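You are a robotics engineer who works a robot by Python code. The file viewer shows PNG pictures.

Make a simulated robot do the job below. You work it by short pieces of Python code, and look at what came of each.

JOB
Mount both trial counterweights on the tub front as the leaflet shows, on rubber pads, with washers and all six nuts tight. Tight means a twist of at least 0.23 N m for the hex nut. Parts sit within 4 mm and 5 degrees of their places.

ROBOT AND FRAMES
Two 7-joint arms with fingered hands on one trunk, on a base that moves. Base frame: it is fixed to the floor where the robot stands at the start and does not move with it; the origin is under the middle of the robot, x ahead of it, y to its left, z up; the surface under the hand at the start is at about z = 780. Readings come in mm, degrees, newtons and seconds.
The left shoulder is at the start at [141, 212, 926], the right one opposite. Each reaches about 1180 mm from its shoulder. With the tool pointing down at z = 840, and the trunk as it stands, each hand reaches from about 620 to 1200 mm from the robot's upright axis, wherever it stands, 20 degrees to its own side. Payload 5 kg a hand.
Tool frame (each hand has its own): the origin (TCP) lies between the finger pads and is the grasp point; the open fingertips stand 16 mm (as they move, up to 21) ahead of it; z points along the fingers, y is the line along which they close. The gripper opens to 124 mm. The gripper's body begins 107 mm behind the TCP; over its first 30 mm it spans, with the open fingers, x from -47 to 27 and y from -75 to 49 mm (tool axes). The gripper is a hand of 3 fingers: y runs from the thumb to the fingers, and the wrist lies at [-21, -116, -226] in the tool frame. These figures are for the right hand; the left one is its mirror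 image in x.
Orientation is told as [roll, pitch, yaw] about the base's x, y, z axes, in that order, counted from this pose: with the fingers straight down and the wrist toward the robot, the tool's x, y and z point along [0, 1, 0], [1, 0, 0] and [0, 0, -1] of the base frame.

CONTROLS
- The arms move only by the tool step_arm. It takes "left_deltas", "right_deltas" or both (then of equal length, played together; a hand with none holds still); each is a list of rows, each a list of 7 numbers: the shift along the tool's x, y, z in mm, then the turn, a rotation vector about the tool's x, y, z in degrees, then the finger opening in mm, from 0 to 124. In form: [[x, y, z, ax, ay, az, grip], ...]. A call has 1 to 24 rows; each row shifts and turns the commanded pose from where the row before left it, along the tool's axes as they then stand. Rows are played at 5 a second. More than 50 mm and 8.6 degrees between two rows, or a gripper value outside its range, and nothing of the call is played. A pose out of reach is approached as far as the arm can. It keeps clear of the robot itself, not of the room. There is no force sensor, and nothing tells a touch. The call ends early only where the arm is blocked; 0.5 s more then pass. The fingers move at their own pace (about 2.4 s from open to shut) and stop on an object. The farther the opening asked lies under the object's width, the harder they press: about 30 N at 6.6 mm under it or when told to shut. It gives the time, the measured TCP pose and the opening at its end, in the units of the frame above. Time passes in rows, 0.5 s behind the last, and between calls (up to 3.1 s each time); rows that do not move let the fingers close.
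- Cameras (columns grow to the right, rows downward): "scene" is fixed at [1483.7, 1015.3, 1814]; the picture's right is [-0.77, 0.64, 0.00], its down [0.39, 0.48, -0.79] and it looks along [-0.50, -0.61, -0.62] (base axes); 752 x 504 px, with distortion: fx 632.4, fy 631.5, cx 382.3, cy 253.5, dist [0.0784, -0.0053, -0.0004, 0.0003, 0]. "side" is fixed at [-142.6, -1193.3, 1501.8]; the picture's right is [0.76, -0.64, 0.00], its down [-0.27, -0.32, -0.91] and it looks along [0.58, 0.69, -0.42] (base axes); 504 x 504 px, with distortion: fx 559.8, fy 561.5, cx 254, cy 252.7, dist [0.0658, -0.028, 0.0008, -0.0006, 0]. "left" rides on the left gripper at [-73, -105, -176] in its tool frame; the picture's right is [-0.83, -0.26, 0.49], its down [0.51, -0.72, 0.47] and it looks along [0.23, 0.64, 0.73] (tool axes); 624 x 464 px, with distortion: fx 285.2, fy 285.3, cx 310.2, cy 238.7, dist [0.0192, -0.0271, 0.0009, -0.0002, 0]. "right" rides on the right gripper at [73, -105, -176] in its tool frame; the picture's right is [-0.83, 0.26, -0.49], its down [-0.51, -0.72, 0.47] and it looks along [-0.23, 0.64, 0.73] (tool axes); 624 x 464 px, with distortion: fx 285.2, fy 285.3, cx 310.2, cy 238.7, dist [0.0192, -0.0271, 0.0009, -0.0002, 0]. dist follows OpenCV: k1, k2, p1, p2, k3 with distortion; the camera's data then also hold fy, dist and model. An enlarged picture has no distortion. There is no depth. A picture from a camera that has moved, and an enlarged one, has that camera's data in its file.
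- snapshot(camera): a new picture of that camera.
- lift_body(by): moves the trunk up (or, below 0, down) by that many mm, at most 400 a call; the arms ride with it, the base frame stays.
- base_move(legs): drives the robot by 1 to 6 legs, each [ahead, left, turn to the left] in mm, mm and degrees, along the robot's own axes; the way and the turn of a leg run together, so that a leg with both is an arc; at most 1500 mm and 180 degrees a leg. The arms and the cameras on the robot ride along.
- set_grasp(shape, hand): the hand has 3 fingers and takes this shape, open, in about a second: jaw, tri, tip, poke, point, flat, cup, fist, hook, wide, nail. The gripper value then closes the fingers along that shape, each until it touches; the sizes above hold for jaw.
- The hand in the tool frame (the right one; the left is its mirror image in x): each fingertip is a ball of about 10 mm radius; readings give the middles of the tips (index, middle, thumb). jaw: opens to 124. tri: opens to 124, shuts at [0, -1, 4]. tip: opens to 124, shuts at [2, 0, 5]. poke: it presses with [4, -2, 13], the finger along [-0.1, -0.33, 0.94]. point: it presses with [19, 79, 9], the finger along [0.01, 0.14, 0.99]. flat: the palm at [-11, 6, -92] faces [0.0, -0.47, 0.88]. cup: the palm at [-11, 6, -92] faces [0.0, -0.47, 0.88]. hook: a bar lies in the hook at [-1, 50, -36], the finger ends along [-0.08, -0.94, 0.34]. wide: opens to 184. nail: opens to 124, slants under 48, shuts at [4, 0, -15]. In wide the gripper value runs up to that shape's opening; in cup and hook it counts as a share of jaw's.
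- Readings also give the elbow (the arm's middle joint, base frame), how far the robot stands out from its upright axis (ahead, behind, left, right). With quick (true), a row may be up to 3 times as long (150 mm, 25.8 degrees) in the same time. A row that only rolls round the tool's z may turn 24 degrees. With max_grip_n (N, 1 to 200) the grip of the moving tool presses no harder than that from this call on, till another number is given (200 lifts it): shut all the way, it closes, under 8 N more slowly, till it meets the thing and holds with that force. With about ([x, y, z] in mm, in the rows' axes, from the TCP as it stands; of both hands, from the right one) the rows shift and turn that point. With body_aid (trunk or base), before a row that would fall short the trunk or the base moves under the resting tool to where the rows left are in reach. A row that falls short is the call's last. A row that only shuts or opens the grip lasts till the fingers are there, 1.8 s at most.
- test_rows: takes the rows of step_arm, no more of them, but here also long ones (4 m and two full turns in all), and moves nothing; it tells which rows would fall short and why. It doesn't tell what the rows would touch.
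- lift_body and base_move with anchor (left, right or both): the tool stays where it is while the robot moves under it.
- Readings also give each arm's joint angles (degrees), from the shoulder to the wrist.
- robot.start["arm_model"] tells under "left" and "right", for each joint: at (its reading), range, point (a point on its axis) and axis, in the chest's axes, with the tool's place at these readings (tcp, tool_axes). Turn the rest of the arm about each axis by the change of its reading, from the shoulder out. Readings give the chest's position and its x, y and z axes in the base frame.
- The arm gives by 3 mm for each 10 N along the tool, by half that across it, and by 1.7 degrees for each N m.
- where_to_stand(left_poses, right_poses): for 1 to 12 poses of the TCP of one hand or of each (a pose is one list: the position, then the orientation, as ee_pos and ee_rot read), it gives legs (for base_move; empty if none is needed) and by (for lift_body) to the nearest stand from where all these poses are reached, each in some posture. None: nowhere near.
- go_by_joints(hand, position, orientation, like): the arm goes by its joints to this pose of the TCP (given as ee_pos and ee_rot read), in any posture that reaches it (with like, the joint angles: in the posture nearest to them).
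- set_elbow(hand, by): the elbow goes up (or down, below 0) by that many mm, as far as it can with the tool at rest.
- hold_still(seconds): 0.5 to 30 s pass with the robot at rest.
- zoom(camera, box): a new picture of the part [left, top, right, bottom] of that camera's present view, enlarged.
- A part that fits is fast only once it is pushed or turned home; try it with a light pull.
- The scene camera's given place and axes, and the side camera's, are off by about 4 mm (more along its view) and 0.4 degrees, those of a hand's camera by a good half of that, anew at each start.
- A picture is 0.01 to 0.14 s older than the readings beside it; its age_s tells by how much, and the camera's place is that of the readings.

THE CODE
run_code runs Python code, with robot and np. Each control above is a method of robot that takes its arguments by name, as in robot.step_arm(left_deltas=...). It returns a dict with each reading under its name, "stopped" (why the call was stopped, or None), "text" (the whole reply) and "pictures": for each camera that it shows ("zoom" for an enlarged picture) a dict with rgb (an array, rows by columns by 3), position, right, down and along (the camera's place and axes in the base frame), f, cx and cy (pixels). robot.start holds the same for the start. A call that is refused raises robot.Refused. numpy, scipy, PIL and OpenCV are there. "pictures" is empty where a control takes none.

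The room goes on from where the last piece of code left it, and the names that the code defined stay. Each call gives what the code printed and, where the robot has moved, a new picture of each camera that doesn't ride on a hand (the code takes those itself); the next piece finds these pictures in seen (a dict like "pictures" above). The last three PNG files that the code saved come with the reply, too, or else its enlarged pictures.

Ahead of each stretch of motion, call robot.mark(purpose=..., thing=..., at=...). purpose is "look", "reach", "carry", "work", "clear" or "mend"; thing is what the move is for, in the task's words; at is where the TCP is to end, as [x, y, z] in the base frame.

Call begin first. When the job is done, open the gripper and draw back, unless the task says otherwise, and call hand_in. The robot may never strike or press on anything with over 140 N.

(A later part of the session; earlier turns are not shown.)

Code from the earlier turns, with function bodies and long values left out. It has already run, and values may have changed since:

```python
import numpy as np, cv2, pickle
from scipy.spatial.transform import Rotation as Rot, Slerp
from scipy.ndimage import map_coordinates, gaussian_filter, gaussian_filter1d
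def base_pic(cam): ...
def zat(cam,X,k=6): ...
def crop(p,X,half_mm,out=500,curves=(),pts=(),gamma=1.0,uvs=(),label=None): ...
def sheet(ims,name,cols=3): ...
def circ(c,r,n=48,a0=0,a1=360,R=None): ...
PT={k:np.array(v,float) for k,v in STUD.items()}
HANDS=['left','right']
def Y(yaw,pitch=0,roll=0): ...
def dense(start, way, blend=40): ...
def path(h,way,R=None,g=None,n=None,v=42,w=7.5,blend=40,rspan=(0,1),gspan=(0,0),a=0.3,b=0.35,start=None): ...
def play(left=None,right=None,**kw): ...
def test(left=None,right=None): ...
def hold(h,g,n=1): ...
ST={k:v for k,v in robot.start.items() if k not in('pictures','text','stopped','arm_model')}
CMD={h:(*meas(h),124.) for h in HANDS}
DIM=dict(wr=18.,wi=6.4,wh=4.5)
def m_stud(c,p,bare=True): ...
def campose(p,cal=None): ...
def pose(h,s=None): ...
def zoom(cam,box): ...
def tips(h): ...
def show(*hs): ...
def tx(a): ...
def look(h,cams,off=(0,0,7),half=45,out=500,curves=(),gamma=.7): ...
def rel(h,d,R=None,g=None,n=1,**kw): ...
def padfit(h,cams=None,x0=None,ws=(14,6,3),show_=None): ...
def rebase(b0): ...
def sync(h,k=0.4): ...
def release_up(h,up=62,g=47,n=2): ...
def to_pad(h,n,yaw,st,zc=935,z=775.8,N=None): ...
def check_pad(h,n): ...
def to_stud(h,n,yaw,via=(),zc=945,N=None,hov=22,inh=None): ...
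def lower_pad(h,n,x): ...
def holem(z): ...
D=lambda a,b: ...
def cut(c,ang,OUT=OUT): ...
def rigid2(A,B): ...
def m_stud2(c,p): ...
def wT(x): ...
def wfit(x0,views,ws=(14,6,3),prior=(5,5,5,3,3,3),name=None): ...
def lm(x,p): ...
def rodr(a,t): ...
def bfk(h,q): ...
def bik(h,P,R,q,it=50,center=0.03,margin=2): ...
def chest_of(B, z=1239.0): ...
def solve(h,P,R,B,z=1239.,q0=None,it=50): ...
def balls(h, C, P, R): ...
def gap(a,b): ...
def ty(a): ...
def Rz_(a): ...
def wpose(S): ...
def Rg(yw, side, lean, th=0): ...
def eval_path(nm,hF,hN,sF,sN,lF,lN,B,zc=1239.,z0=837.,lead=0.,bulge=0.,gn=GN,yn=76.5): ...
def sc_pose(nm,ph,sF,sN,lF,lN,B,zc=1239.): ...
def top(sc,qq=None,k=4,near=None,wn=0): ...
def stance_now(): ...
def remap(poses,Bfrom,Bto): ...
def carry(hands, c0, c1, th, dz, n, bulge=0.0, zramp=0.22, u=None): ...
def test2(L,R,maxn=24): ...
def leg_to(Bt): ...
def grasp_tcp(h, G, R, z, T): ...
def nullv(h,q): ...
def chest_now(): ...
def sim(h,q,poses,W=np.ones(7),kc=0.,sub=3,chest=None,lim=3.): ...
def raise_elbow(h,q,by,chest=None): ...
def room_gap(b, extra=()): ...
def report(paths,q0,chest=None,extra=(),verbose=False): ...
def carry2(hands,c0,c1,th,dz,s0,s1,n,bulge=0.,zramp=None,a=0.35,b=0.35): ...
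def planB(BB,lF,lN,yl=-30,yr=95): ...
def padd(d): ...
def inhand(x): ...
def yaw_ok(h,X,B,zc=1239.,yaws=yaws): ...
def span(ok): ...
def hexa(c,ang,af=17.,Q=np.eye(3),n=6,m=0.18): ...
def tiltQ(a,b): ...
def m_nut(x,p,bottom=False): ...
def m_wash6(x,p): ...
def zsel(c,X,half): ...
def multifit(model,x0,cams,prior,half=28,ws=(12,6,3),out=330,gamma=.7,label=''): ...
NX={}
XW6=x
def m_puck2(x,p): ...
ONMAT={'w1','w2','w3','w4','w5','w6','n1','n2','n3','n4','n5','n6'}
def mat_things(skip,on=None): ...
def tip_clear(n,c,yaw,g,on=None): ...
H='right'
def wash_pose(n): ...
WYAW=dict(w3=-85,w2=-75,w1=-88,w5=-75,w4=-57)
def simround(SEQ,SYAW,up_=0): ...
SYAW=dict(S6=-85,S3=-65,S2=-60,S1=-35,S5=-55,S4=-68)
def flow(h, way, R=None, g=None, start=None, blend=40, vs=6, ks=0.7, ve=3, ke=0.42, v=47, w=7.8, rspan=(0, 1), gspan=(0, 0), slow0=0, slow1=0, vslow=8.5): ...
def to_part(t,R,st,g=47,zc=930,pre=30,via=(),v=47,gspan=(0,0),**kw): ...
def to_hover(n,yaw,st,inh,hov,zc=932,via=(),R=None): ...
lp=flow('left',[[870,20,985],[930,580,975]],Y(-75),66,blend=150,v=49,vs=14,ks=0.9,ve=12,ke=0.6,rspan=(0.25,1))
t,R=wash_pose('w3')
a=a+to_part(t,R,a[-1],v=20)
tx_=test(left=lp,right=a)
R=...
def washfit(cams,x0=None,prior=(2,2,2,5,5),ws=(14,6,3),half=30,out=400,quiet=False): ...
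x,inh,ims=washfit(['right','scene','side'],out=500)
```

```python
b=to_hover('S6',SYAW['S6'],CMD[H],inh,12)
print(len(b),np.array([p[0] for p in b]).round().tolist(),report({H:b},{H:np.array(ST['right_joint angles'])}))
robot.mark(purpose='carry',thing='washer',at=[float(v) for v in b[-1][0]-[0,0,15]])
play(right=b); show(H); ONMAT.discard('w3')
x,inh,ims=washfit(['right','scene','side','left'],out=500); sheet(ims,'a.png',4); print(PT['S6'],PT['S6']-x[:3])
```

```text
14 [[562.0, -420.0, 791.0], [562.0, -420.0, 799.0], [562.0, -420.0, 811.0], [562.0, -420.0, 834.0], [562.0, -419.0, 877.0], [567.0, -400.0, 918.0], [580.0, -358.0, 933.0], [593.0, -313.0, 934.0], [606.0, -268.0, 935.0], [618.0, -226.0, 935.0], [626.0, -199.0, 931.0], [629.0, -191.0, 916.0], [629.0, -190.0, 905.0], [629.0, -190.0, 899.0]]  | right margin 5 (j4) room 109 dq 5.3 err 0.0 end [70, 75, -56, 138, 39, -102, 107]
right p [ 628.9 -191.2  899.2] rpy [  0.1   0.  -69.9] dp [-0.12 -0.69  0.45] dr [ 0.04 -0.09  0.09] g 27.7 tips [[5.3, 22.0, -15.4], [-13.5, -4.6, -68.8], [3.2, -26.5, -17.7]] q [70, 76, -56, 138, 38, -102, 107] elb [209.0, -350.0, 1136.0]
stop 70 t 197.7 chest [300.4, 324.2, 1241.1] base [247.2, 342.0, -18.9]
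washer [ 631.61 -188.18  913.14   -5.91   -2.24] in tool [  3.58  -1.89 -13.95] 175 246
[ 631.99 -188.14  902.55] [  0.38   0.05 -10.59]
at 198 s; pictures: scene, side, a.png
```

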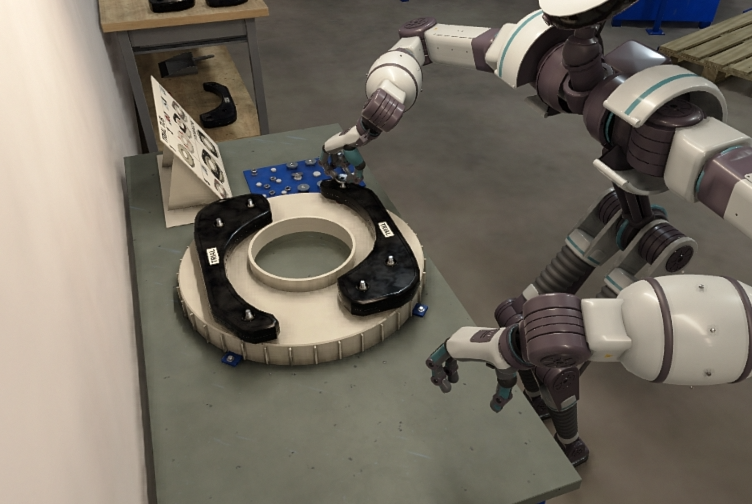

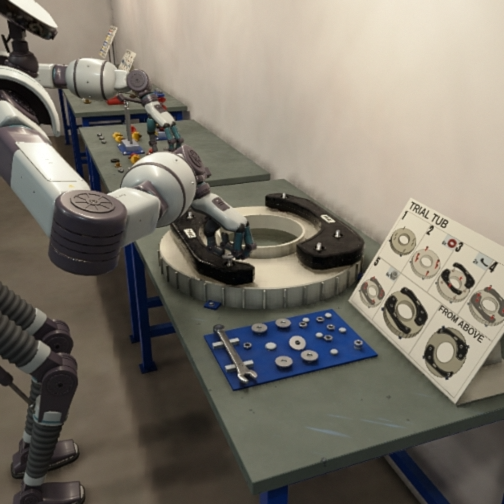

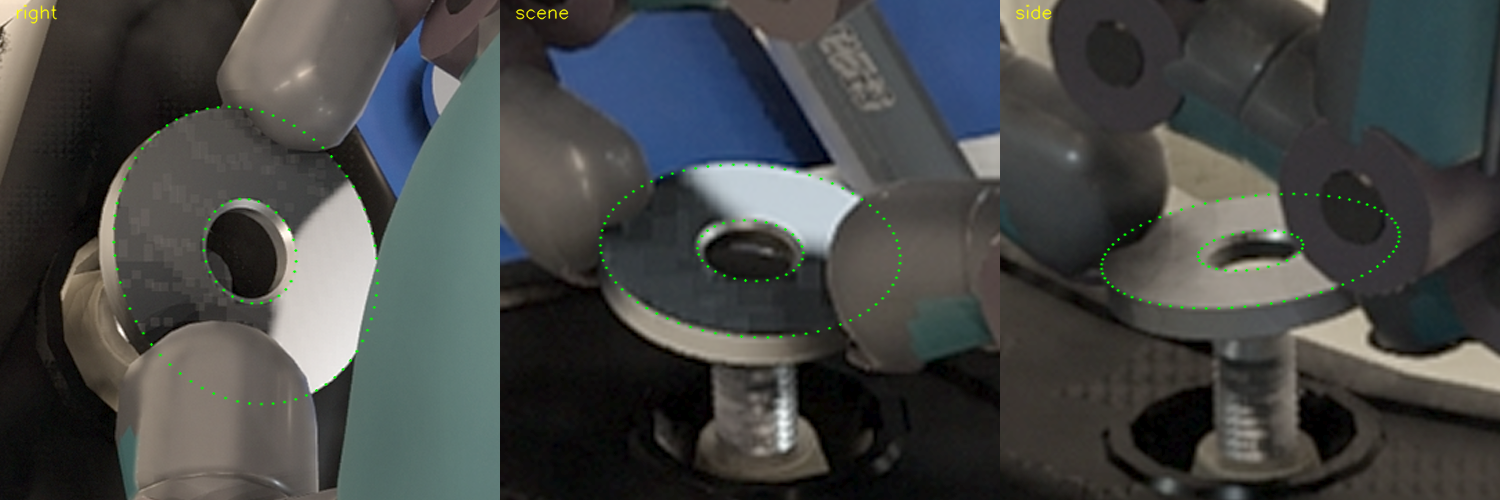

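```python
open('lib10.py','a').write('''
WTOP=889.1
def lower_wash(s,x,kt=0.35,zball=WTOP+11.6):
    p,R,g=CMD[H]; P,Rm=pose(H); c=np.array(x[:3]); Q=tiltQ(-kt*x[3],-kt*x[4]); T=P+np.array(ST[H+'_fingertips'])[[0,2]]@Rm.T
    T=(T-c)@Q.T+c; mid=c-tiltQ(x[3],x[4])[:,2]*2.5; mid=Q@(mid-c)+c
    d=PT[s]-mid; d[2]=zball-T[:,2].min(); t=c+Q@(p-c)+d; dz=p[2]-t[2]
    return [(t+[0,0,dz*f],Q@R,g) for f in (0.72,0.42,0.16,0.)]
''')
exec(open('lib10.py').read())
b=lower_wash('S6',x); print([p[0].round(1) for p in b],CMD[H][0])
play(right=b); show(H)
x,inh,ims=washfit(['right','scene','side'],x0=np.r_[PT['S6'][:2],x[2]-12.5,x[3]*.65,x[4]*.65],out=500); sheet(ims,'a.png',4); print(PT['S6'],PT['S6']-x[:3])
```

```text
[array([ 629.2, -189.7,  895.1]), array([ 629.2, -189.7,  891.2]), array([ 629.2, -189.7,  887.8]), array([ 629.2, -189.7,  885.7])] [ 629.04 -190.48  898.73]
right p [ 629.3 -191.4  885.6] rpy [ -0.1   2.3 -70. ] dp [ 0.19 -1.62 -0.11] dr [ 0.02  0.07 -0.  ] g 27.7 tips [[5.3, 22.0, -15.4], [-13.5, -4.6, -68.8], [3.2, -26.5, -17.7]] q [69, 76, -56, 137, 40, -100, 106] elb [209.0, -347.0, 1133.0]
stop 71 t 198.7 chest [300.4, 324.2, 1241.1] base [247.1, 342.0, -18.9]
washer [ 632.3  -188.39  900.08   -4.53   -2.37] in tool [  3.78  -2.35 -14.39] 181 266
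[ 631.99 -188.14  902.55] [-0.31  0.26  2.47]
at 199 s; pictures: scene, side, a.png
```

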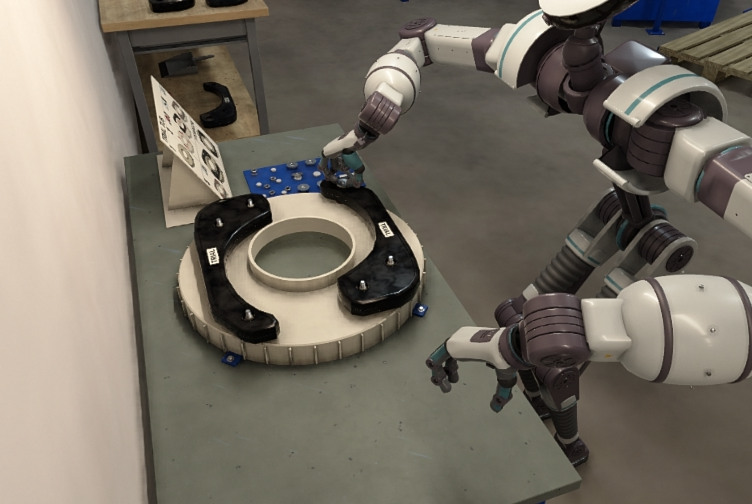

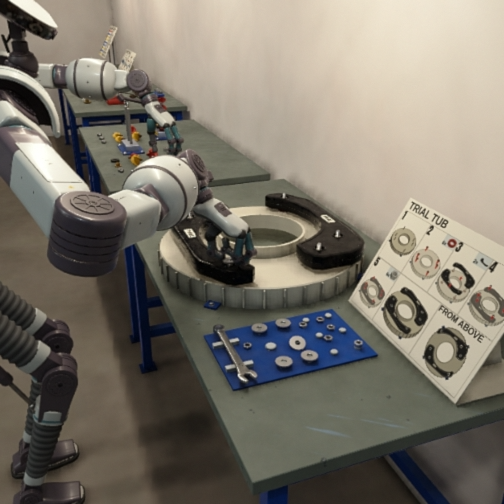

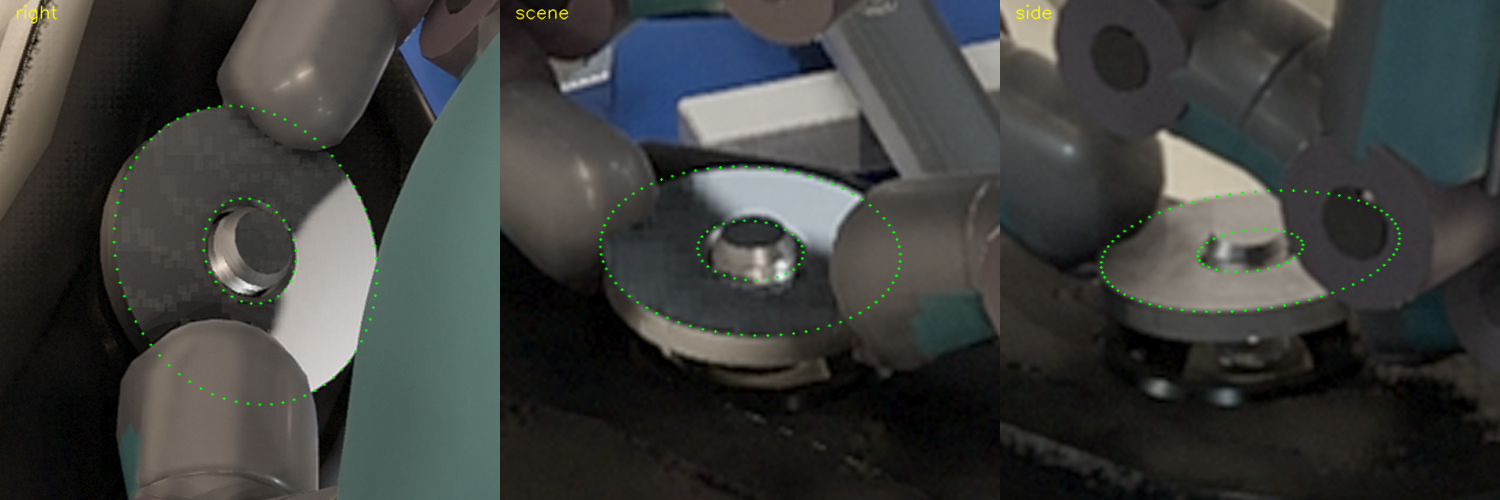

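```python
open('lib10.py','a').write('''
def L3(v): return [round(float(a),1) for a in v]
def qnow(h=None): return np.array(ST[(h or H)+'_joint angles'])
def seated(s,cams=('scene','side','left')):
    x,info,ims=multifit(m_wash6,np.r_[PT[s][:2],893.2,0,0],cams,(1,1,3,4,4),half=30,ws=(10,5,3),out=400,label=s)
    print('seated',s,x,'off',x[:2]-PT[s][:2],info['inl'],info['n']); return ims
def let_go(thing,g=47):
    robot.mark(purpose='clear',thing=thing,at=L3(CMD[H][0])); play(right=hold(H,g,1))
def fetch_wash(w,s,prev=None):
    t,R=wash_pose(w); a=to_part(t,R,CMD[H]); print('go',len(a),report({H:a},{H:qnow()}))
    robot.mark(purpose='reach',thing='washer',at=L3(t)); r=play(right=a); show(H)
    if r.get('stopped'): return None,[]
    ims=seated(prev) if prev else []
    x0=XW6 if w=='w6' else np.r_[PT[w],0,0]
    x,inh,im=washfit([H],x0=x0,prior=(2,2,0.1,0.3,0.3)); ims+=im
    if np.hypot(inh[0]-3.2,inh[1]+0.5)>2.0: print('OFF'); return None,ims
    play(right=hold(H,0,2),max_grip_n=5); show(H)
    if not 22<ST[H+'_grip_width']<38: print('BAD GRIP'); return None,ims
    sync(H,0.4)
    b=to_hover(s,SYAW[s],CMD[H],np.array([3.6,-1.8,-14.2]),11); print('carry',len(b),report({H:b},{H:qnow()}))
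    robot.mark(purpose='carry',thing='washer',at=L3(b[-1][0]-[0,0,13])); r=play(right=b); show(H); ONMAT.discard(w)
    P,Rm=pose(H); x,inh,im=washfit([H,'scene','side','left'],x0=np.r_[P+Rm@np.array([3.6,-1.8,-14.2]),0,0]); print('to stud',PT[s]-x[:3])
    return x,ims+im
''')
exec(open('lib10.py').read())
let_go('washer'); show(H)
ims=seated('S6',('right','scene','side'))
sheet(ims,'b.png',4)
```

```text
right p [ 629.4 -190.1  884.5] rpy [ -0.    2.3 -69.9] dp [ 0.2  -0.39 -1.19] dr [0.03 0.03 0.08] g 46.3 tips [[3.1, 33.3, -14.2], [-12.7, -6.0, -56.9], [3.2, -33.5, -15.2]] q [69, 76, -56, 137, 40, -100, 106] elb [209.0, -347.0, 1133.0]
stop 72 t 200.4 chest [300.4, 324.3, 1241.1] base [247.1, 342.0, -18.9]
seated S6 [ 631.96 -187.7   893.15    0.44    0.03] off [-0.03  0.44] 221 288
at 200 s; pictures: scene, side, b.png
```

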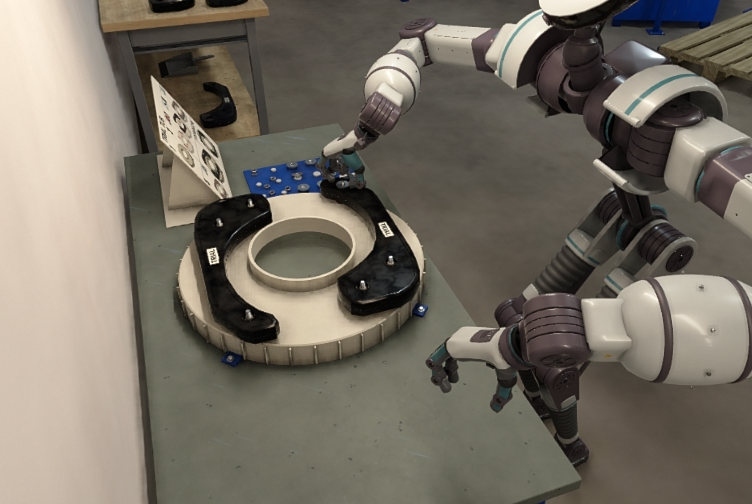

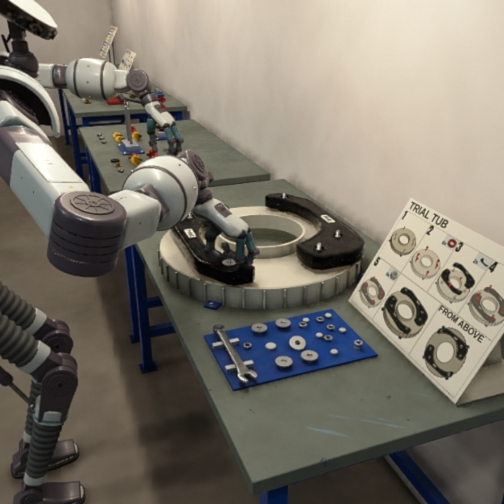

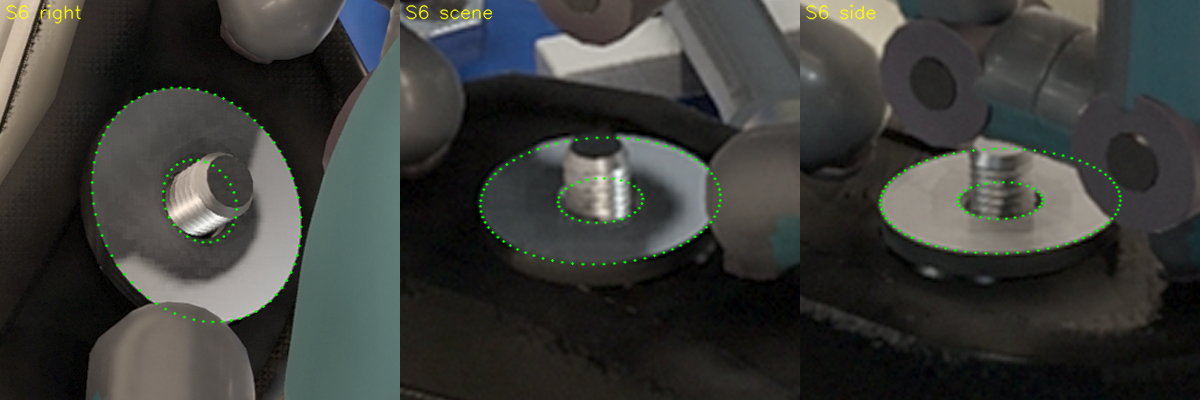

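```python
x,ims=fetch_wash('w2','S3'); sheet(ims,'a.png',4)
```

```text
go 12  | right margin 6 (j4) room 78 dq 6.6 err 0.0 end [61, 86, -62, 121, 33, -75, 107]
right p [ 585.4 -355.   782.4] rpy [ -0.    0.2 -75. ] dp [ 0.44 -0.87 -1.22] dr [0.2  0.06 0.03] g 46.3 tips [[3.1, 33.3, -14.2], [-12.7, -6.0, -56.9], [3.2, -33.5, -15.2]] q [57, 86, -58, 121, 33, -75, 106] elb [141.0, -347.0, 1185.0]
stop 73 t 203.2 chest [300.3, 324.2, 1241.1] base [247.1, 342.0, -18.9]
washer [ 588.06 -352.79  799.37    0.2     0.01] in tool [  3.14  -1.51 -16.98] 86 93
right p [ 585.3 -355.2  782.8] rpy [ -0.    0.2 -75. ] dp [ 0.3  -1.04 -0.77] dr [0.16 0.06 0.02] g 28.6 tips [[4.0, 23.8, -14.4], [-13.3, -3.6, -65.3], [2.7, -25.9, -16.2]] q [57, 86, -58, 121, 33, -75, 106] elb [141.0, -347.0, 1185.0]
stop 74 t 204.9 chest [300.3, 324.3, 1241.1] base [247.1, 342.0, -18.9]
carry 16  | right margin 16 (j6) room 83 dq 6.9 err 0.0 end [81, 52, -53, 102, 33, -96, 82]
right p [ 870.9 -270.4  898.6] rpy [  0.1  -0.1 -64.9] dp [ 1.11  0.05 -0.77] dr [-0.06 -0.1   0.11] g 28.4 tips [[4.0, 23.8, -14.4], [-12.9, -2.6, -69.1], [2.7, -25.9, -16.2]] q [83, 53, -56, 102, 34, -95, 83] elb [384.0, -314.0, 1069.0]
stop 75 t 208.6 chest [300.4, 325.5, 1238.8] base [247.1, 342.0, -18.9]
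washer [ 873.42 -268.81  914.3    -0.67   -0.91] in tool [  2.96  -0.33 -15.73] 201 254
to stud [ -1.12   1.54 -11.77]
at 209 s; pictures: scene, side, a.png
```

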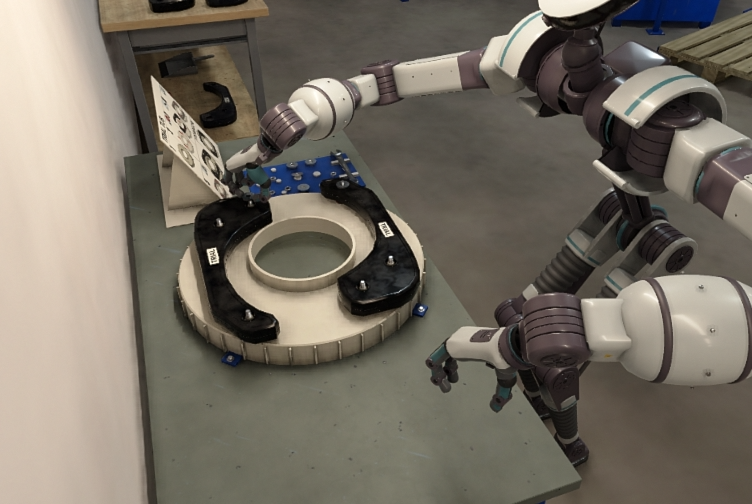

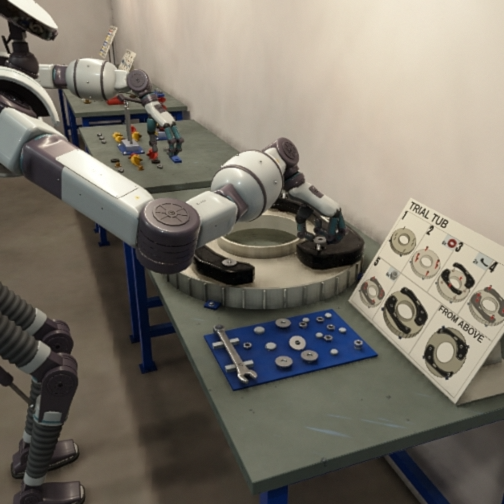

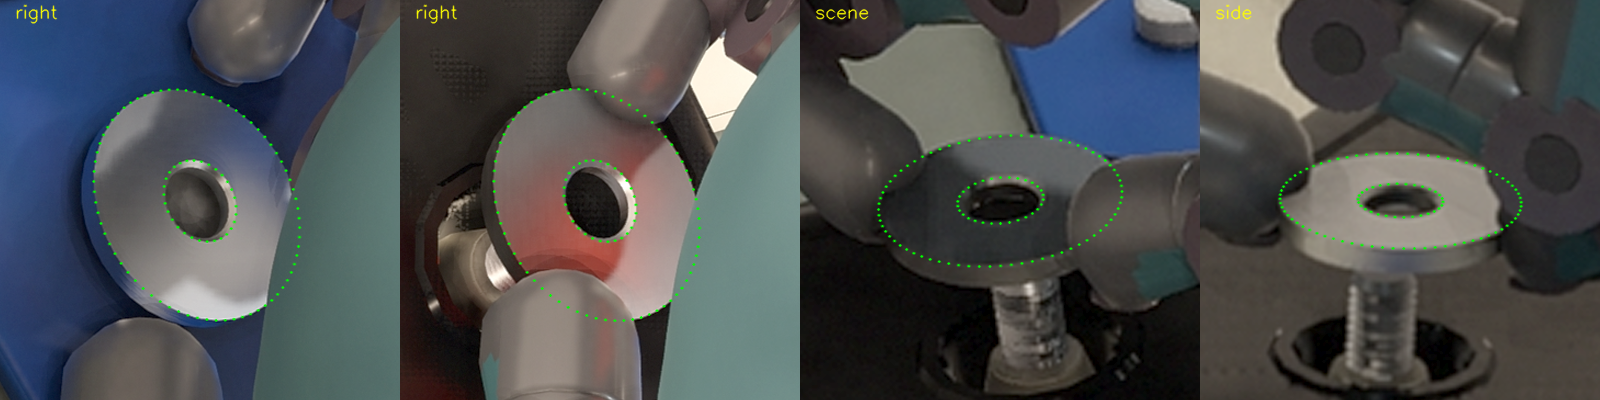

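```python
open('lib10.py','a').write('''
def place_wash(s,x):
    p0=CMD[H][0]; b=lower_wash(s,x); dz=p0[2]-b[-1][0][2]; r=play(right=b); show(H)
    x2,inh,ims=washfit([H,'scene','side','left'],x0=np.r_[PT[s][:2],x[2]-dz,x[3]*.65,x[4]*.65]); print('to stud',PT[s]-x2[:3])
    ok=x2[2]<902.6 and np.linalg.norm(PT[s][:2]-x2[:2])<1.3 and np.hypot(*x2[3:5])<11
    if ok: let_go('washer')
    else: print('NOT ON')
    return ok,ims
''')
exec(open('lib10.py').read()); ZW=782.7
ok,ims=place_wash('S3',x); sheet(ims,'b.png',4)
if ok:
    sync(H,0.4); x,ims=fetch_wash('w1','S2','S3'); sheet(ims,'a.png',4)
```

```text
right p [ 868.8 -268.3  886.7] rpy [ -0.2   0.4 -64.9] dp [ 0.24  0.48 -0.52] dr [0.05 0.04 0.12] g 28.4 tips [[4.0, 23.8, -14.4], [-12.9, -2.6, -69.1], [2.7, -25.9, -16.2]] q [82, 53, -57, 102, 34, -95, 83] elb [382.0, -312.0, 1066.0]
stop 76 t 209.8 chest [300.5, 325.5, 1238.8] base [247.1, 342.0, -18.9]
washer [ 871.56 -266.7   902.68    0.13   -0.58] in tool [  3.13  -0.42 -16.02] 194 250
to stud [ 0.74 -0.58 -0.15]
NOT ON
at 210 s; pictures: scene, side, b.png
```

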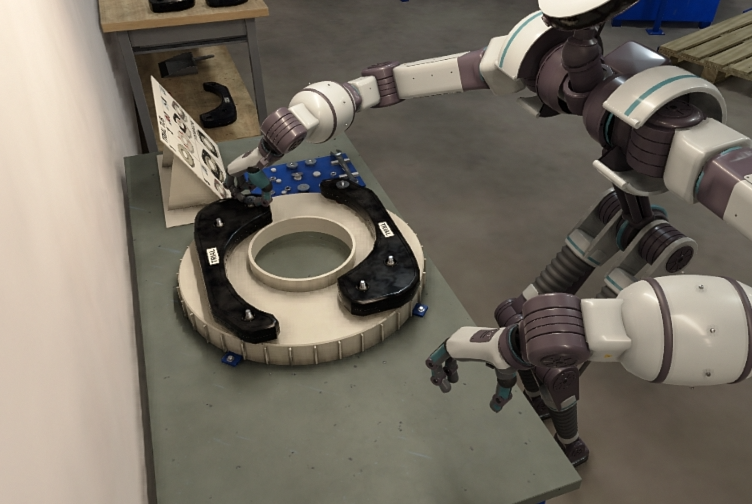

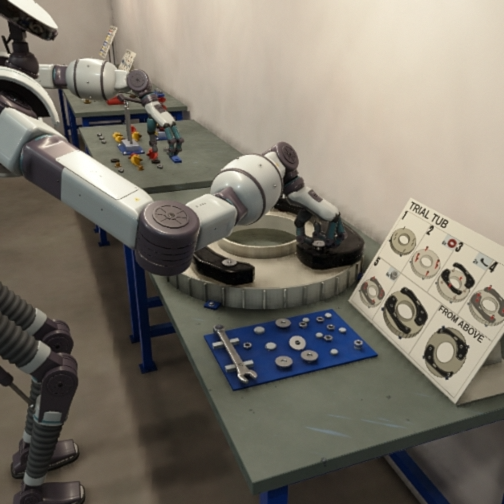

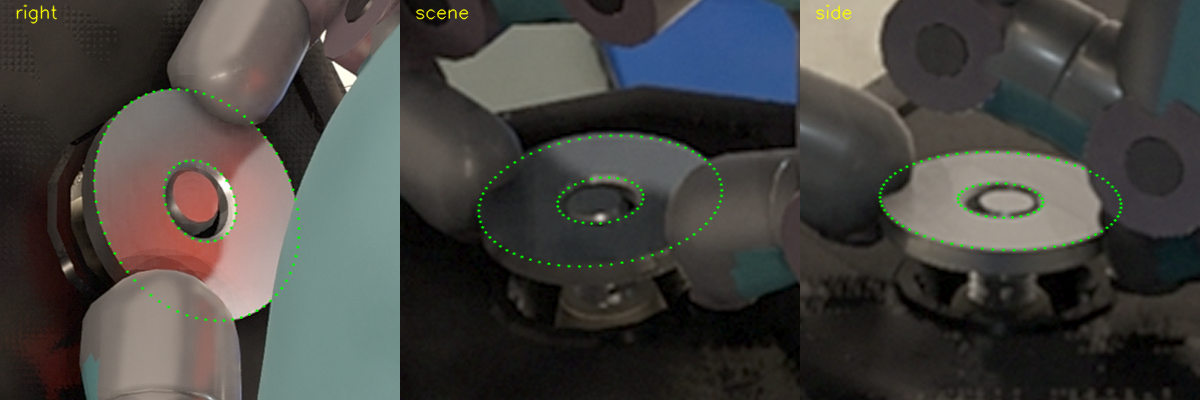

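```python
s_=open('lib10.py').read().replace('x2[2]<902.6','x2[2]<903.6').replace('zball=WTOP+11.6','zball=WTOP+11.0').replace('ZW=783.6','ZW=782.7').replace('[3.6,-1.8,-14.2]','[3.2,-1.0,-15.3]')
s_+='''
SOBS={}
def stud_look(s):
    # while the open hand stands at a stud anyway: where the stud is, as this hand's camera sees it
    x,info,ims=multifit(lambda x,p:m_stud(np.array(x),p,False),PT[s],[H],(1.5,1.5,0.05),half=22,ws=(12,6,3),out=400,label=s)
    x2,i2,im2=multifit(lambda x,p:m_stud(np.array(x),p,False),PT[s],['scene','side','left'],(1.5,1.5,0.05),half=22,ws=(6,4,3),out=400,label=s)
    SOBS.setdefault(s,[]).append((x,x2)); print('stud',s,'hand',x-PT[s],info['inl'],info['n'],'fixed',x2-PT[s],i2['inl'],i2['n']); return ims+im2
'''
open('lib10.py','w').write(s_); exec(s_)
let_go('washer'); ims=stud_look('S3'); sheet(ims,'b.png',4)
sync(H,0.4); x,ims=fetch_wash('w1','S2','S3'); sheet(ims,'a.png',4)
```

```text
stud S3 hand [ 0.16  0.27 -0.  ] 27 43 fixed [-0.08 -0.14  0.01] 71 83
go 14  | right margin 16 (j6) room 49 dq 5.0 err 0.0 end [64, 76, -57, 113, 36, -88, 109]
right p [ 641.7 -374.2  782.5] rpy [  0.1  -0.1 -87.7] dp [ 0.35 -0.83 -0.22] dr [-0.12 -0.13  0.25] g 46.0 tips [[3.7, 32.9, -14.3], [-12.3, -4.0, -56.4], [3.2, -34.7, -16.2]] q [64, 76, -57, 113, 36, -87, 110] elb [198.0, -347.0, 1125.0]
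stop 78 t 214.7 chest [300.7, 323.7, 1236.3] base [247.1, 342.0, -18.9]
seated S3 [ 872.73 -267.12  893.28   -0.02    0.03] off [0.43 0.15] 187 208
washer [ 644.72 -373.27  799.4     0.03    0.07] in tool [  3.06  -0.77 -16.91] 89 95
right p [ 641.9 -374.1  782.3] rpy [  0.1  -0.1 -87.7] dp [ 0.51 -0.75 -0.39] dr [-0.11 -0.15  0.27] g 28.4 tips [[3.2, 22.9, -13.2], [-12.7, -4.1, -65.3], [3.8, -25.9, -17.0]] q [64, 76, -57, 113, 36, -87, 110] elb [198.0, -347.0, 1125.0]
stop 79 t 216.4 chest [300.8, 323.7, 1236.3] base [247.1, 342.0, -18.9]
carry 17  | right margin 13 (j6) room 55 dq 5.2 err 0.0 end [89, 42, -59, 88, 32, -92, 76]
right p [ 973.5 -242.9  897.3] rpy [ -0.2   0.1 -60.3] dp [-0.42 -0.29 -0.95] dr [-0.05  0.23 -0.28] g 0.1 tips [[6.8, 6.2, -13.7], [-12.7, -4.2, -63.4], [2.8, -9.9, -17.2]] q [89, 42, -59, 88, 32, -92, 76] elb [476.0, -270.0, 1063.0]
stop 80 t 220.3 chest [300.9, 324.2, 1238.1] base [247.2, 342.0, -18.9]
washer [ 976.62 -242.    911.21   -7.76   -8.55] in tool [  3.11   0.8  -13.94] 103 226
to stud [-0.46  1.9  -8.67]
at 220 s; pictures: scene, side, b.png, a.png
```

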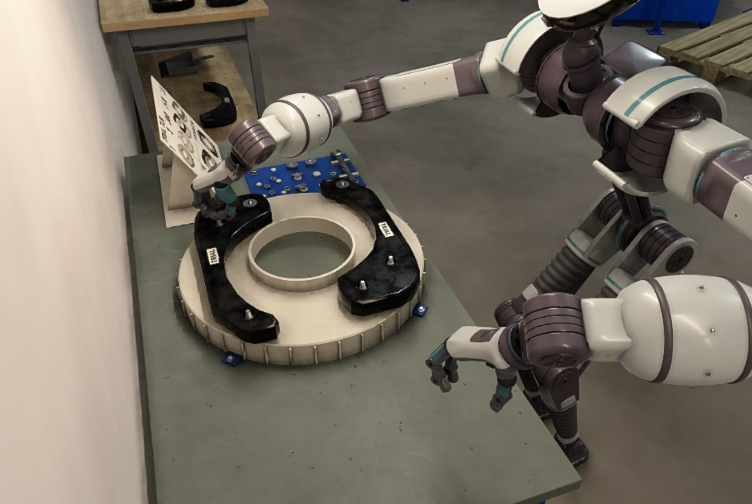

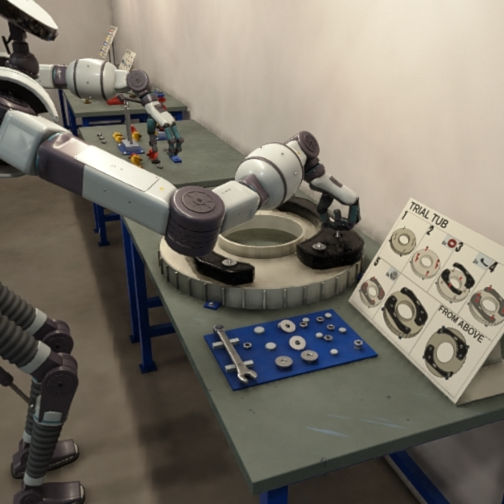

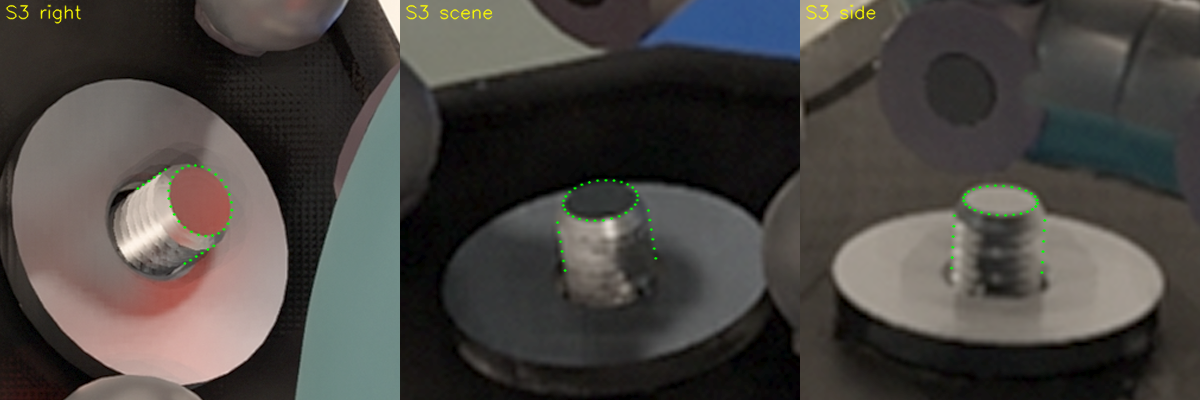

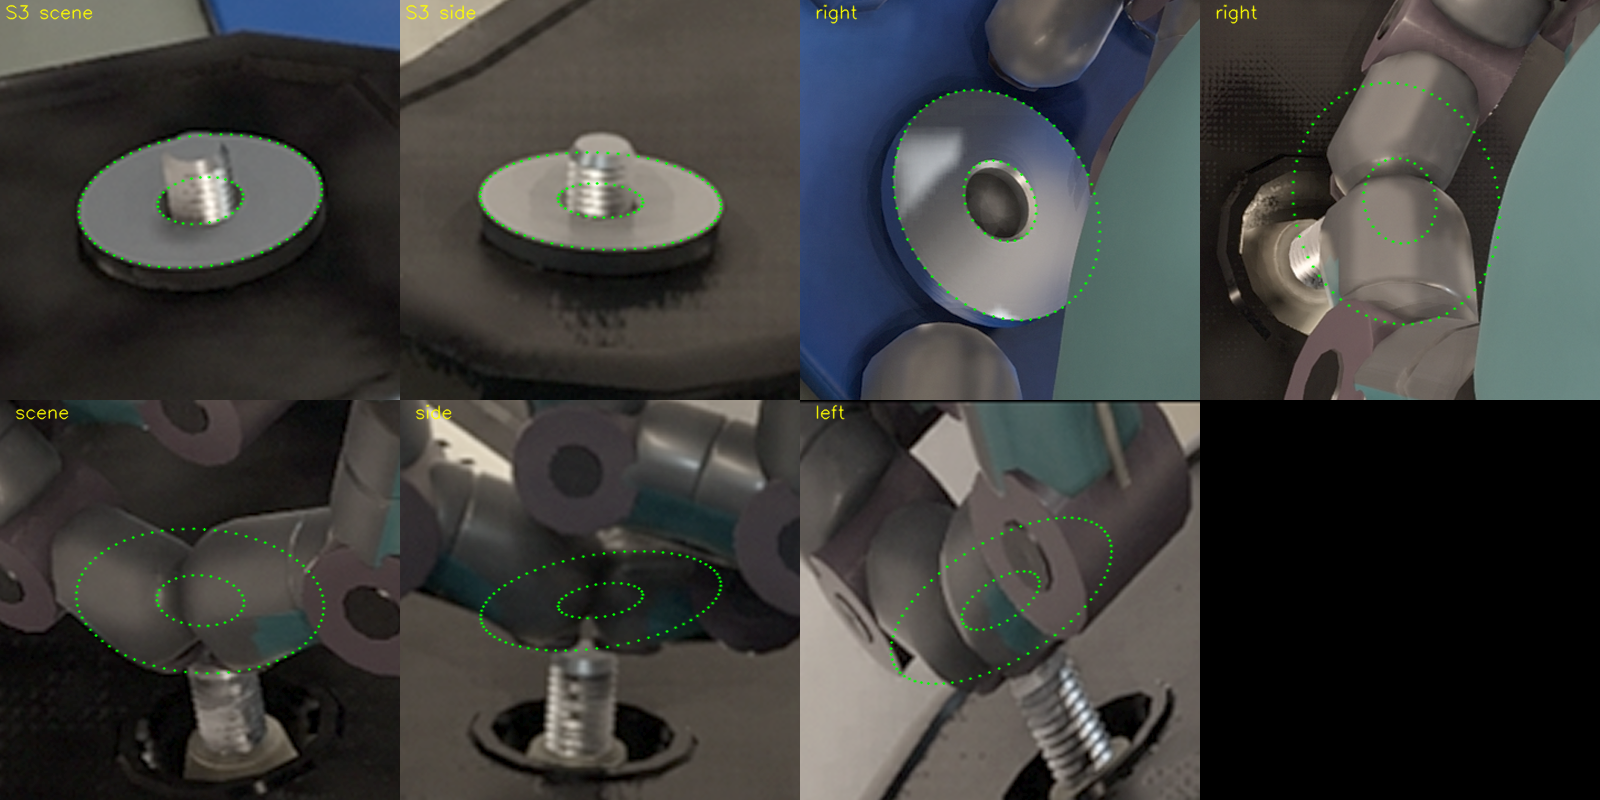

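```python
ONMAT.add('w1')
z1=zat('side',[640,-400,795],6); z2=zat('scene',[640,-400,795],6)
ims=[crop(z,[640,-400,795],90,750,curves=[circ(PT['w1'],18),circ(XW6[:3],18,R=tiltQ(*XW6[3:]))],pts=[v[:3] for v in NX.values()],gamma=.8) for z in (z1,z2)]
sheet(ims,'a.png')
```

```text
at 220 s; pictures: a.png
```

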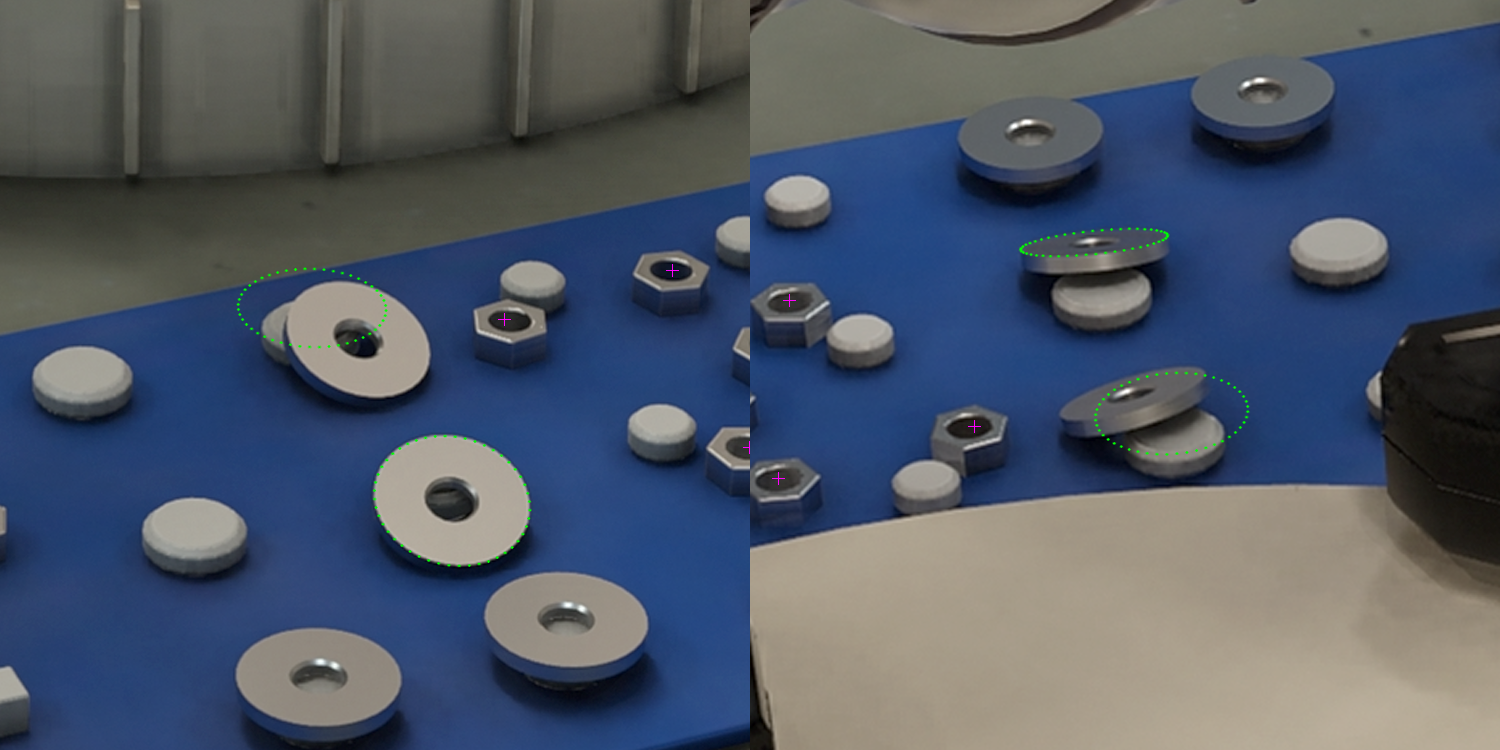

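```python
ims=look(H,['right','scene','side','left'],off=(3,-1,-12),half=32,out=640,gamma=.6); sheet(ims,'a.png',2)
print(tips(H),pose(H))
for c in ['scene','side','left','right']:
    o,_=campose(base_pic(c)); P,R=pose(H); v=(P-o)/np.linalg.norm(P-o); print(c,v@R)
x0=np.array([652,-382,797.8,16,14]); XW1,info,ims=multifit(m_wash6,x0,['scene','side'],(5,5,2,8,8),half=30,ws=(20,10,5,3),out=500)
print(XW1,info['inl'],info['n'])
x,info,im2=multifit(lambda x,p:m_nut(x,p,True),NX['n3'],['scene','side'],(3,3,.1,10,.3,.3),half=20,ws=(10,5,3),out=500); print(x,NX['n3'],info['inl'],info['n']); xn3=x
sheet(ims+im2,'b.png',2)
```

```text
[[ 982.5  -244.86  910.95]
 [ 960.61 -245.45  960.74]
 [ 971.06 -232.85  914.48]] (array([ 973.46, -242.86,  897.28]), array([[ 0.87,  0.5 , -0.  ],
       [ 0.5 , -0.87, -0.  ],
       [-0.  , -0.  , -1.  ]]))
scene [-0.65  0.51  0.56]
side [ 0.91 -0.17  0.38]
left [-0.34  0.9   0.27]
right [-0.34  0.48  0.81]
[ 648.14 -385.61  795.07   21.51   -0.37] 150 194
[ 681.54 -403.96  795.37   17.94    0.     -0.18] [ 680.77 -402.92  795.53   12.68   -0.06   -0.07] 150 168
at 220 s; pictures: a.png, b.png
```

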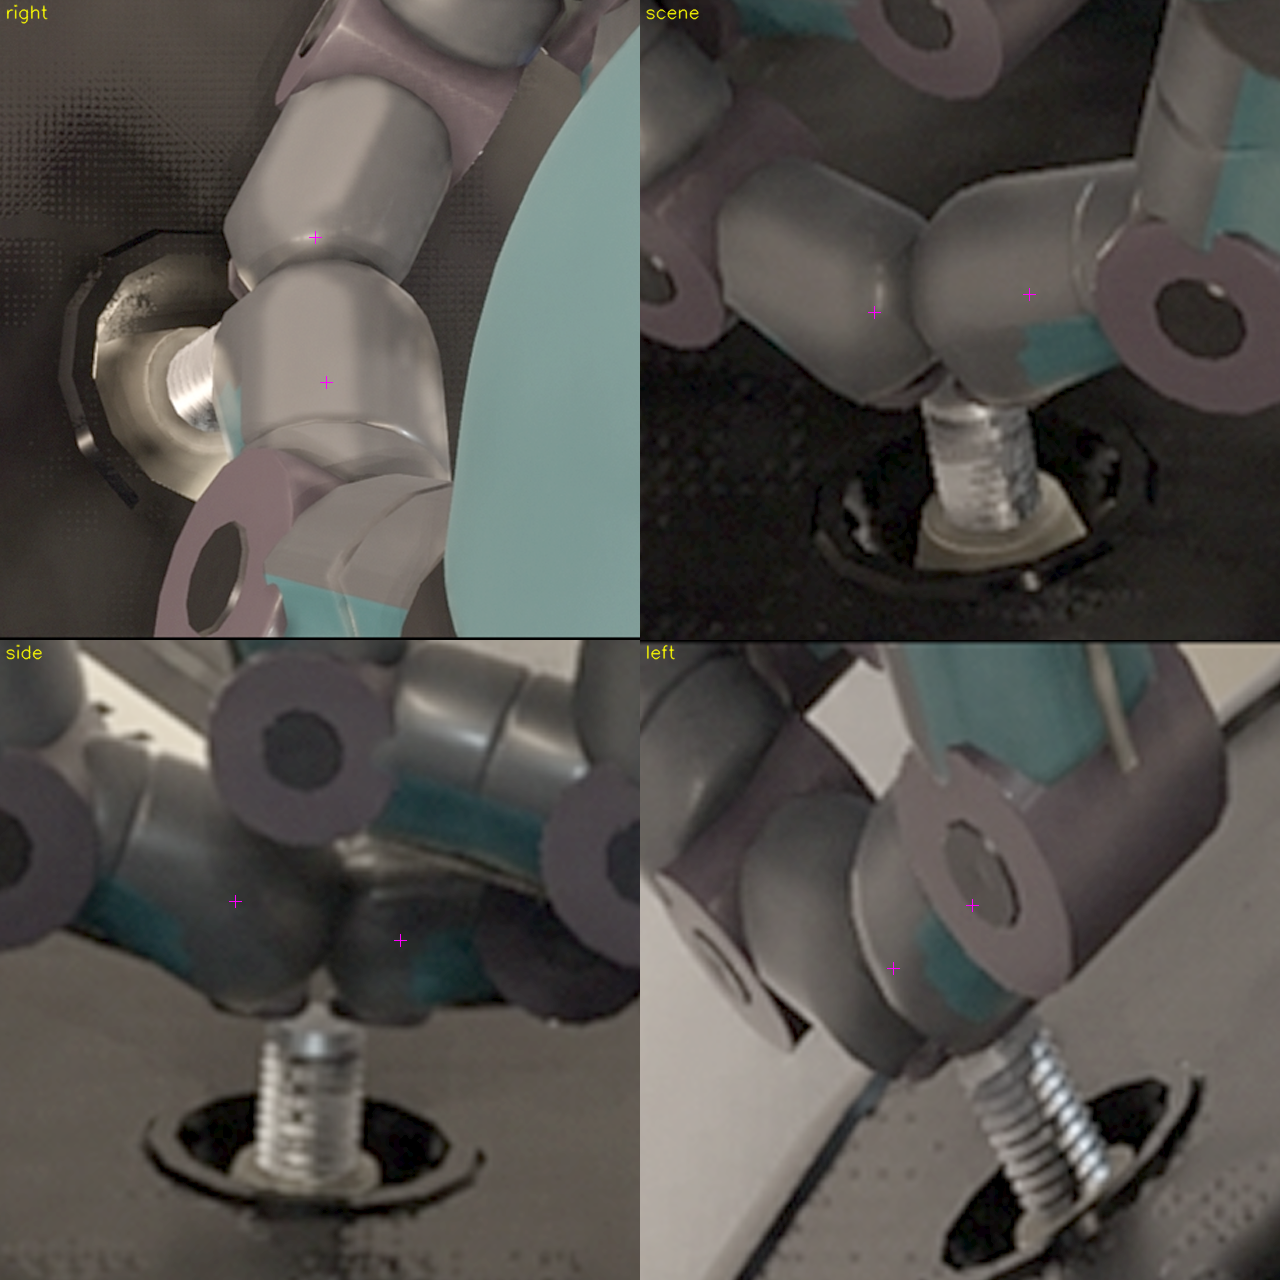

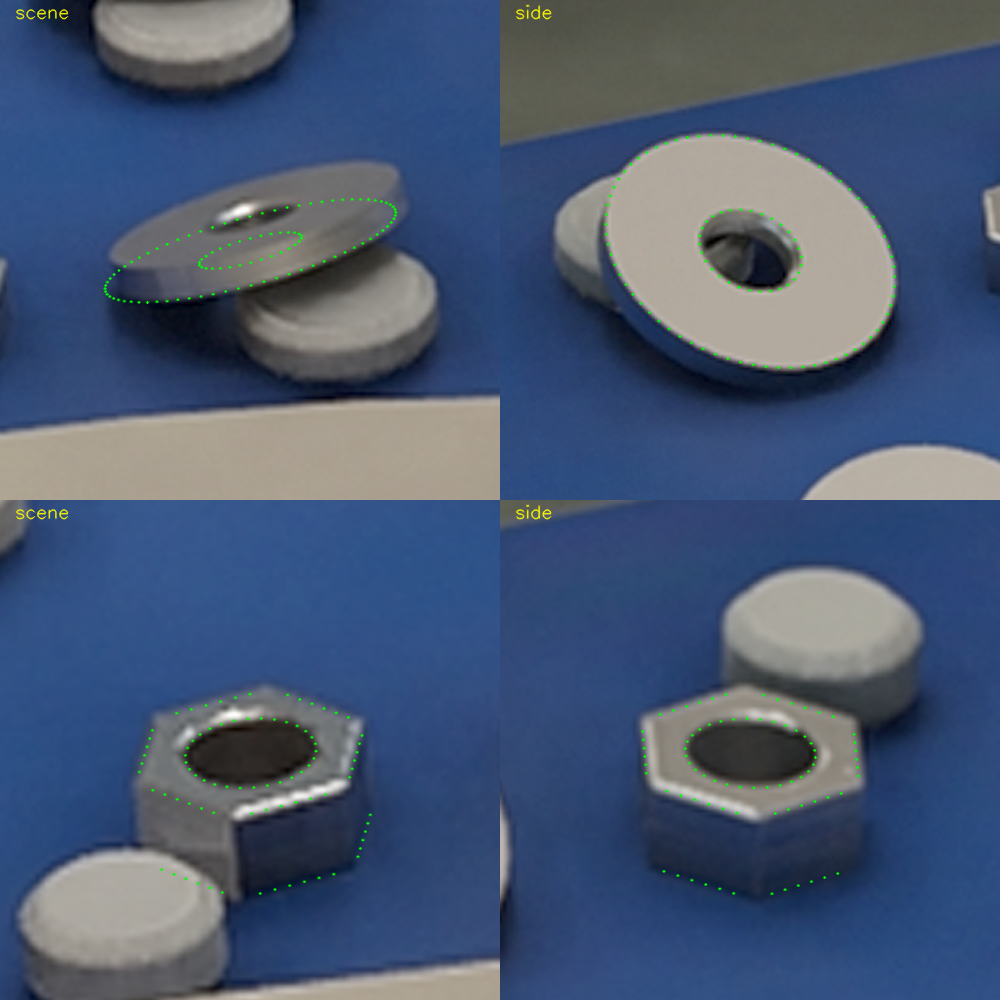

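```python
open('lib10.py','a').write('''
def m_wash7(x,p):
    c=np.array(x[:3]); Q=tiltQ(x[3],x[4]); o,_=campose(p); v=Q.T@(o-c); a=np.degrees(np.arctan2(v[1],v[0]))
    return m_wash6(x,p)+[(circ(c-4.05*Q[:,2],DIM['wr'],30,a-72,a+72,R=Q),'gray',0,circ([0,0,0],1,30,a-72,a+72,R=Q))]
LEV=tx(-2.5); MIDT=np.array([3.3,-0.7,-15.6])
def wash_pose(n):
    x=WX[n]; Q=tiltQ(x[3],x[4]); R=Q@Y(WYAW[n])@LEV
    return np.array(x[:3])+Q[:,2]*WUP[n]-R@MIDT,R
''')
exec(open('lib10.py').read()); NX['n3']=xn3
XW1,info,ims=multifit(m_wash7,np.array([649.8,-383.6,797.5,21.5,-0.4]),['scene','side'],(3,3,1,4,4),half=30,ws=(8,5,3),out=500)
print(XW1,info['inl'],info['n'])
x6,info,im2=multifit(m_wash7,XW6,['scene','side'],(3,3,1,4,4),half=30,ws=(8,5,3),out=500); print(x6,XW6)
sheet(ims+im2,'a.png',2)
PT['w1']=XW1[:3].copy(); WX={n:np.r_[PT[n],0,0] for n in ('w4','w5')}; WX['w1']=XW1; WX['w6']=np.array(XW6)
WUP=dict(w4=3.1,w5=3.1,w6=3.4,w1=4.0); WYAW.update(w6=-28,w1=7)
def simround(SEQ,SYAW,up_=0):
    q=qnow(); st=CMD[H]
    for i,(w,s) in enumerate(SEQ):
        t,R=wash_pose(w); a=to_part(t,R,st); print(w,len(a),report({H:a},{H:q})); q=sim(H,q,a)[-1][0]
        if i==0 and up_: q=raise_elbow(H,q,up_)
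        b=to_hover(s,SYAW[s],a[-1],np.array([3.2,-0.5,-11]),11); print('  ',s,len(b),report({H:b},{H:q}),sim(H,q,b)[-1][1][3].round()); q=sim(H,q,b)[-1][0]
        st=(b[-1][0]-[0,0,12],b[-1][1],47)
simround([('w5','S2'),('w4','S4'),('w6','S5'),('w1','S1')],SYAW); print()
simround([('w5','S4'),('w4','S5'),('w6','S2'),('w1','S1')],SYAW)
```

```text
[ 648.3  -385.47  794.96   21.79   -0.22] 184 247
[ 613.94 -452.74  797.52   19.24  -10.17] [ 613.84 -452.74  797.52   19.17  -10.13]
w5 19  | right margin 21 (j6) room 120 dq 6.3 err 0.0 end [63, 94, -66, 110, 35, -58, 101]
   S2 20  | right margin 20 (j6) room 115 dq 6.3 err 0.0 end [89, 42, -58, 89, 32, -92, 76] [ 475. -270. 1061.]
w4 18  | right margin 21 (j6) room 112 dq 7.2 err 0.0 end [62, 90, -62, 102, 39, -45, 79]
   S4 23  | right margin 3 (j6) room 166 dq 21.7 err 0.0 end [119, 24, -106, 130, 66, -111, 154] [ 624. -181. 1230.]
w6 22  | right margin 3 (j4) room 142 dq 17.5 err 2.9 end [110, 92, -114, 94, 119, -18, -7]
   S5 24  | right margin 4 (j6) room 149 dq 15.2 err 0.0 end [112, 22, -97, 117, 53, -109, 129] [ 633. -165. 1174.]
w1 21  | right margin 4 (j6) room 134 dq 25.7 err 0.0 end [105, 84, -108, 86, 149, -39, -56]
   S1 23  | right margin 15 (j5) room 140 dq 18.6 err 0.0 end [118, 18, -103, 83, 54, -75, 90] [ 653. -141. 1222.]

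w5 19  | right margin 21 (j6) room 120 dq 6.3 err 0.0 end [63, 94, -66, 110, 35, -58, 101]
   S4 23  | right margin 3 (j6) room 170 dq 22.0 err 0.0 end [119, 24, -106, 130, 66, -111, 154] [ 624. -181. 1230.]
w4 23  | right margin 3 (j6) room 166 dq 7.4 err 0.0 end [126, 90, -126, 102, 39, -46, 79]
   S5 25  | right margin 11 (j4) room 166 dq 6.1 err 0.0 end [122, 20, -107, 117, 60, -101, 135] [ 644. -154. 1247.]
w6 23  | right margin 9 (j4) room 142 dq 15.1 err 0.0 end [127, 93, -130, 94, 117, -18, -6]
   S2 18  | right margin 18 (j3) room 149 dq 17.2 err 0.0 end [125, 44, -112, 89, 57, -72, 96] [ 497. -292. 1258.]
w1 18  | right margin 12 (j5) room 134 dq 21.8 err 0.0 end [114, 83, -118, 86, 151, -38, -58]
   S1 23  | right margin 13 (j5) room 140 dq 19.8 err 0.0 end [123, 17, -110, 83, 59, -70, 94] [ 658. -132. 1260.]
at 220 s; pictures: a.png
```

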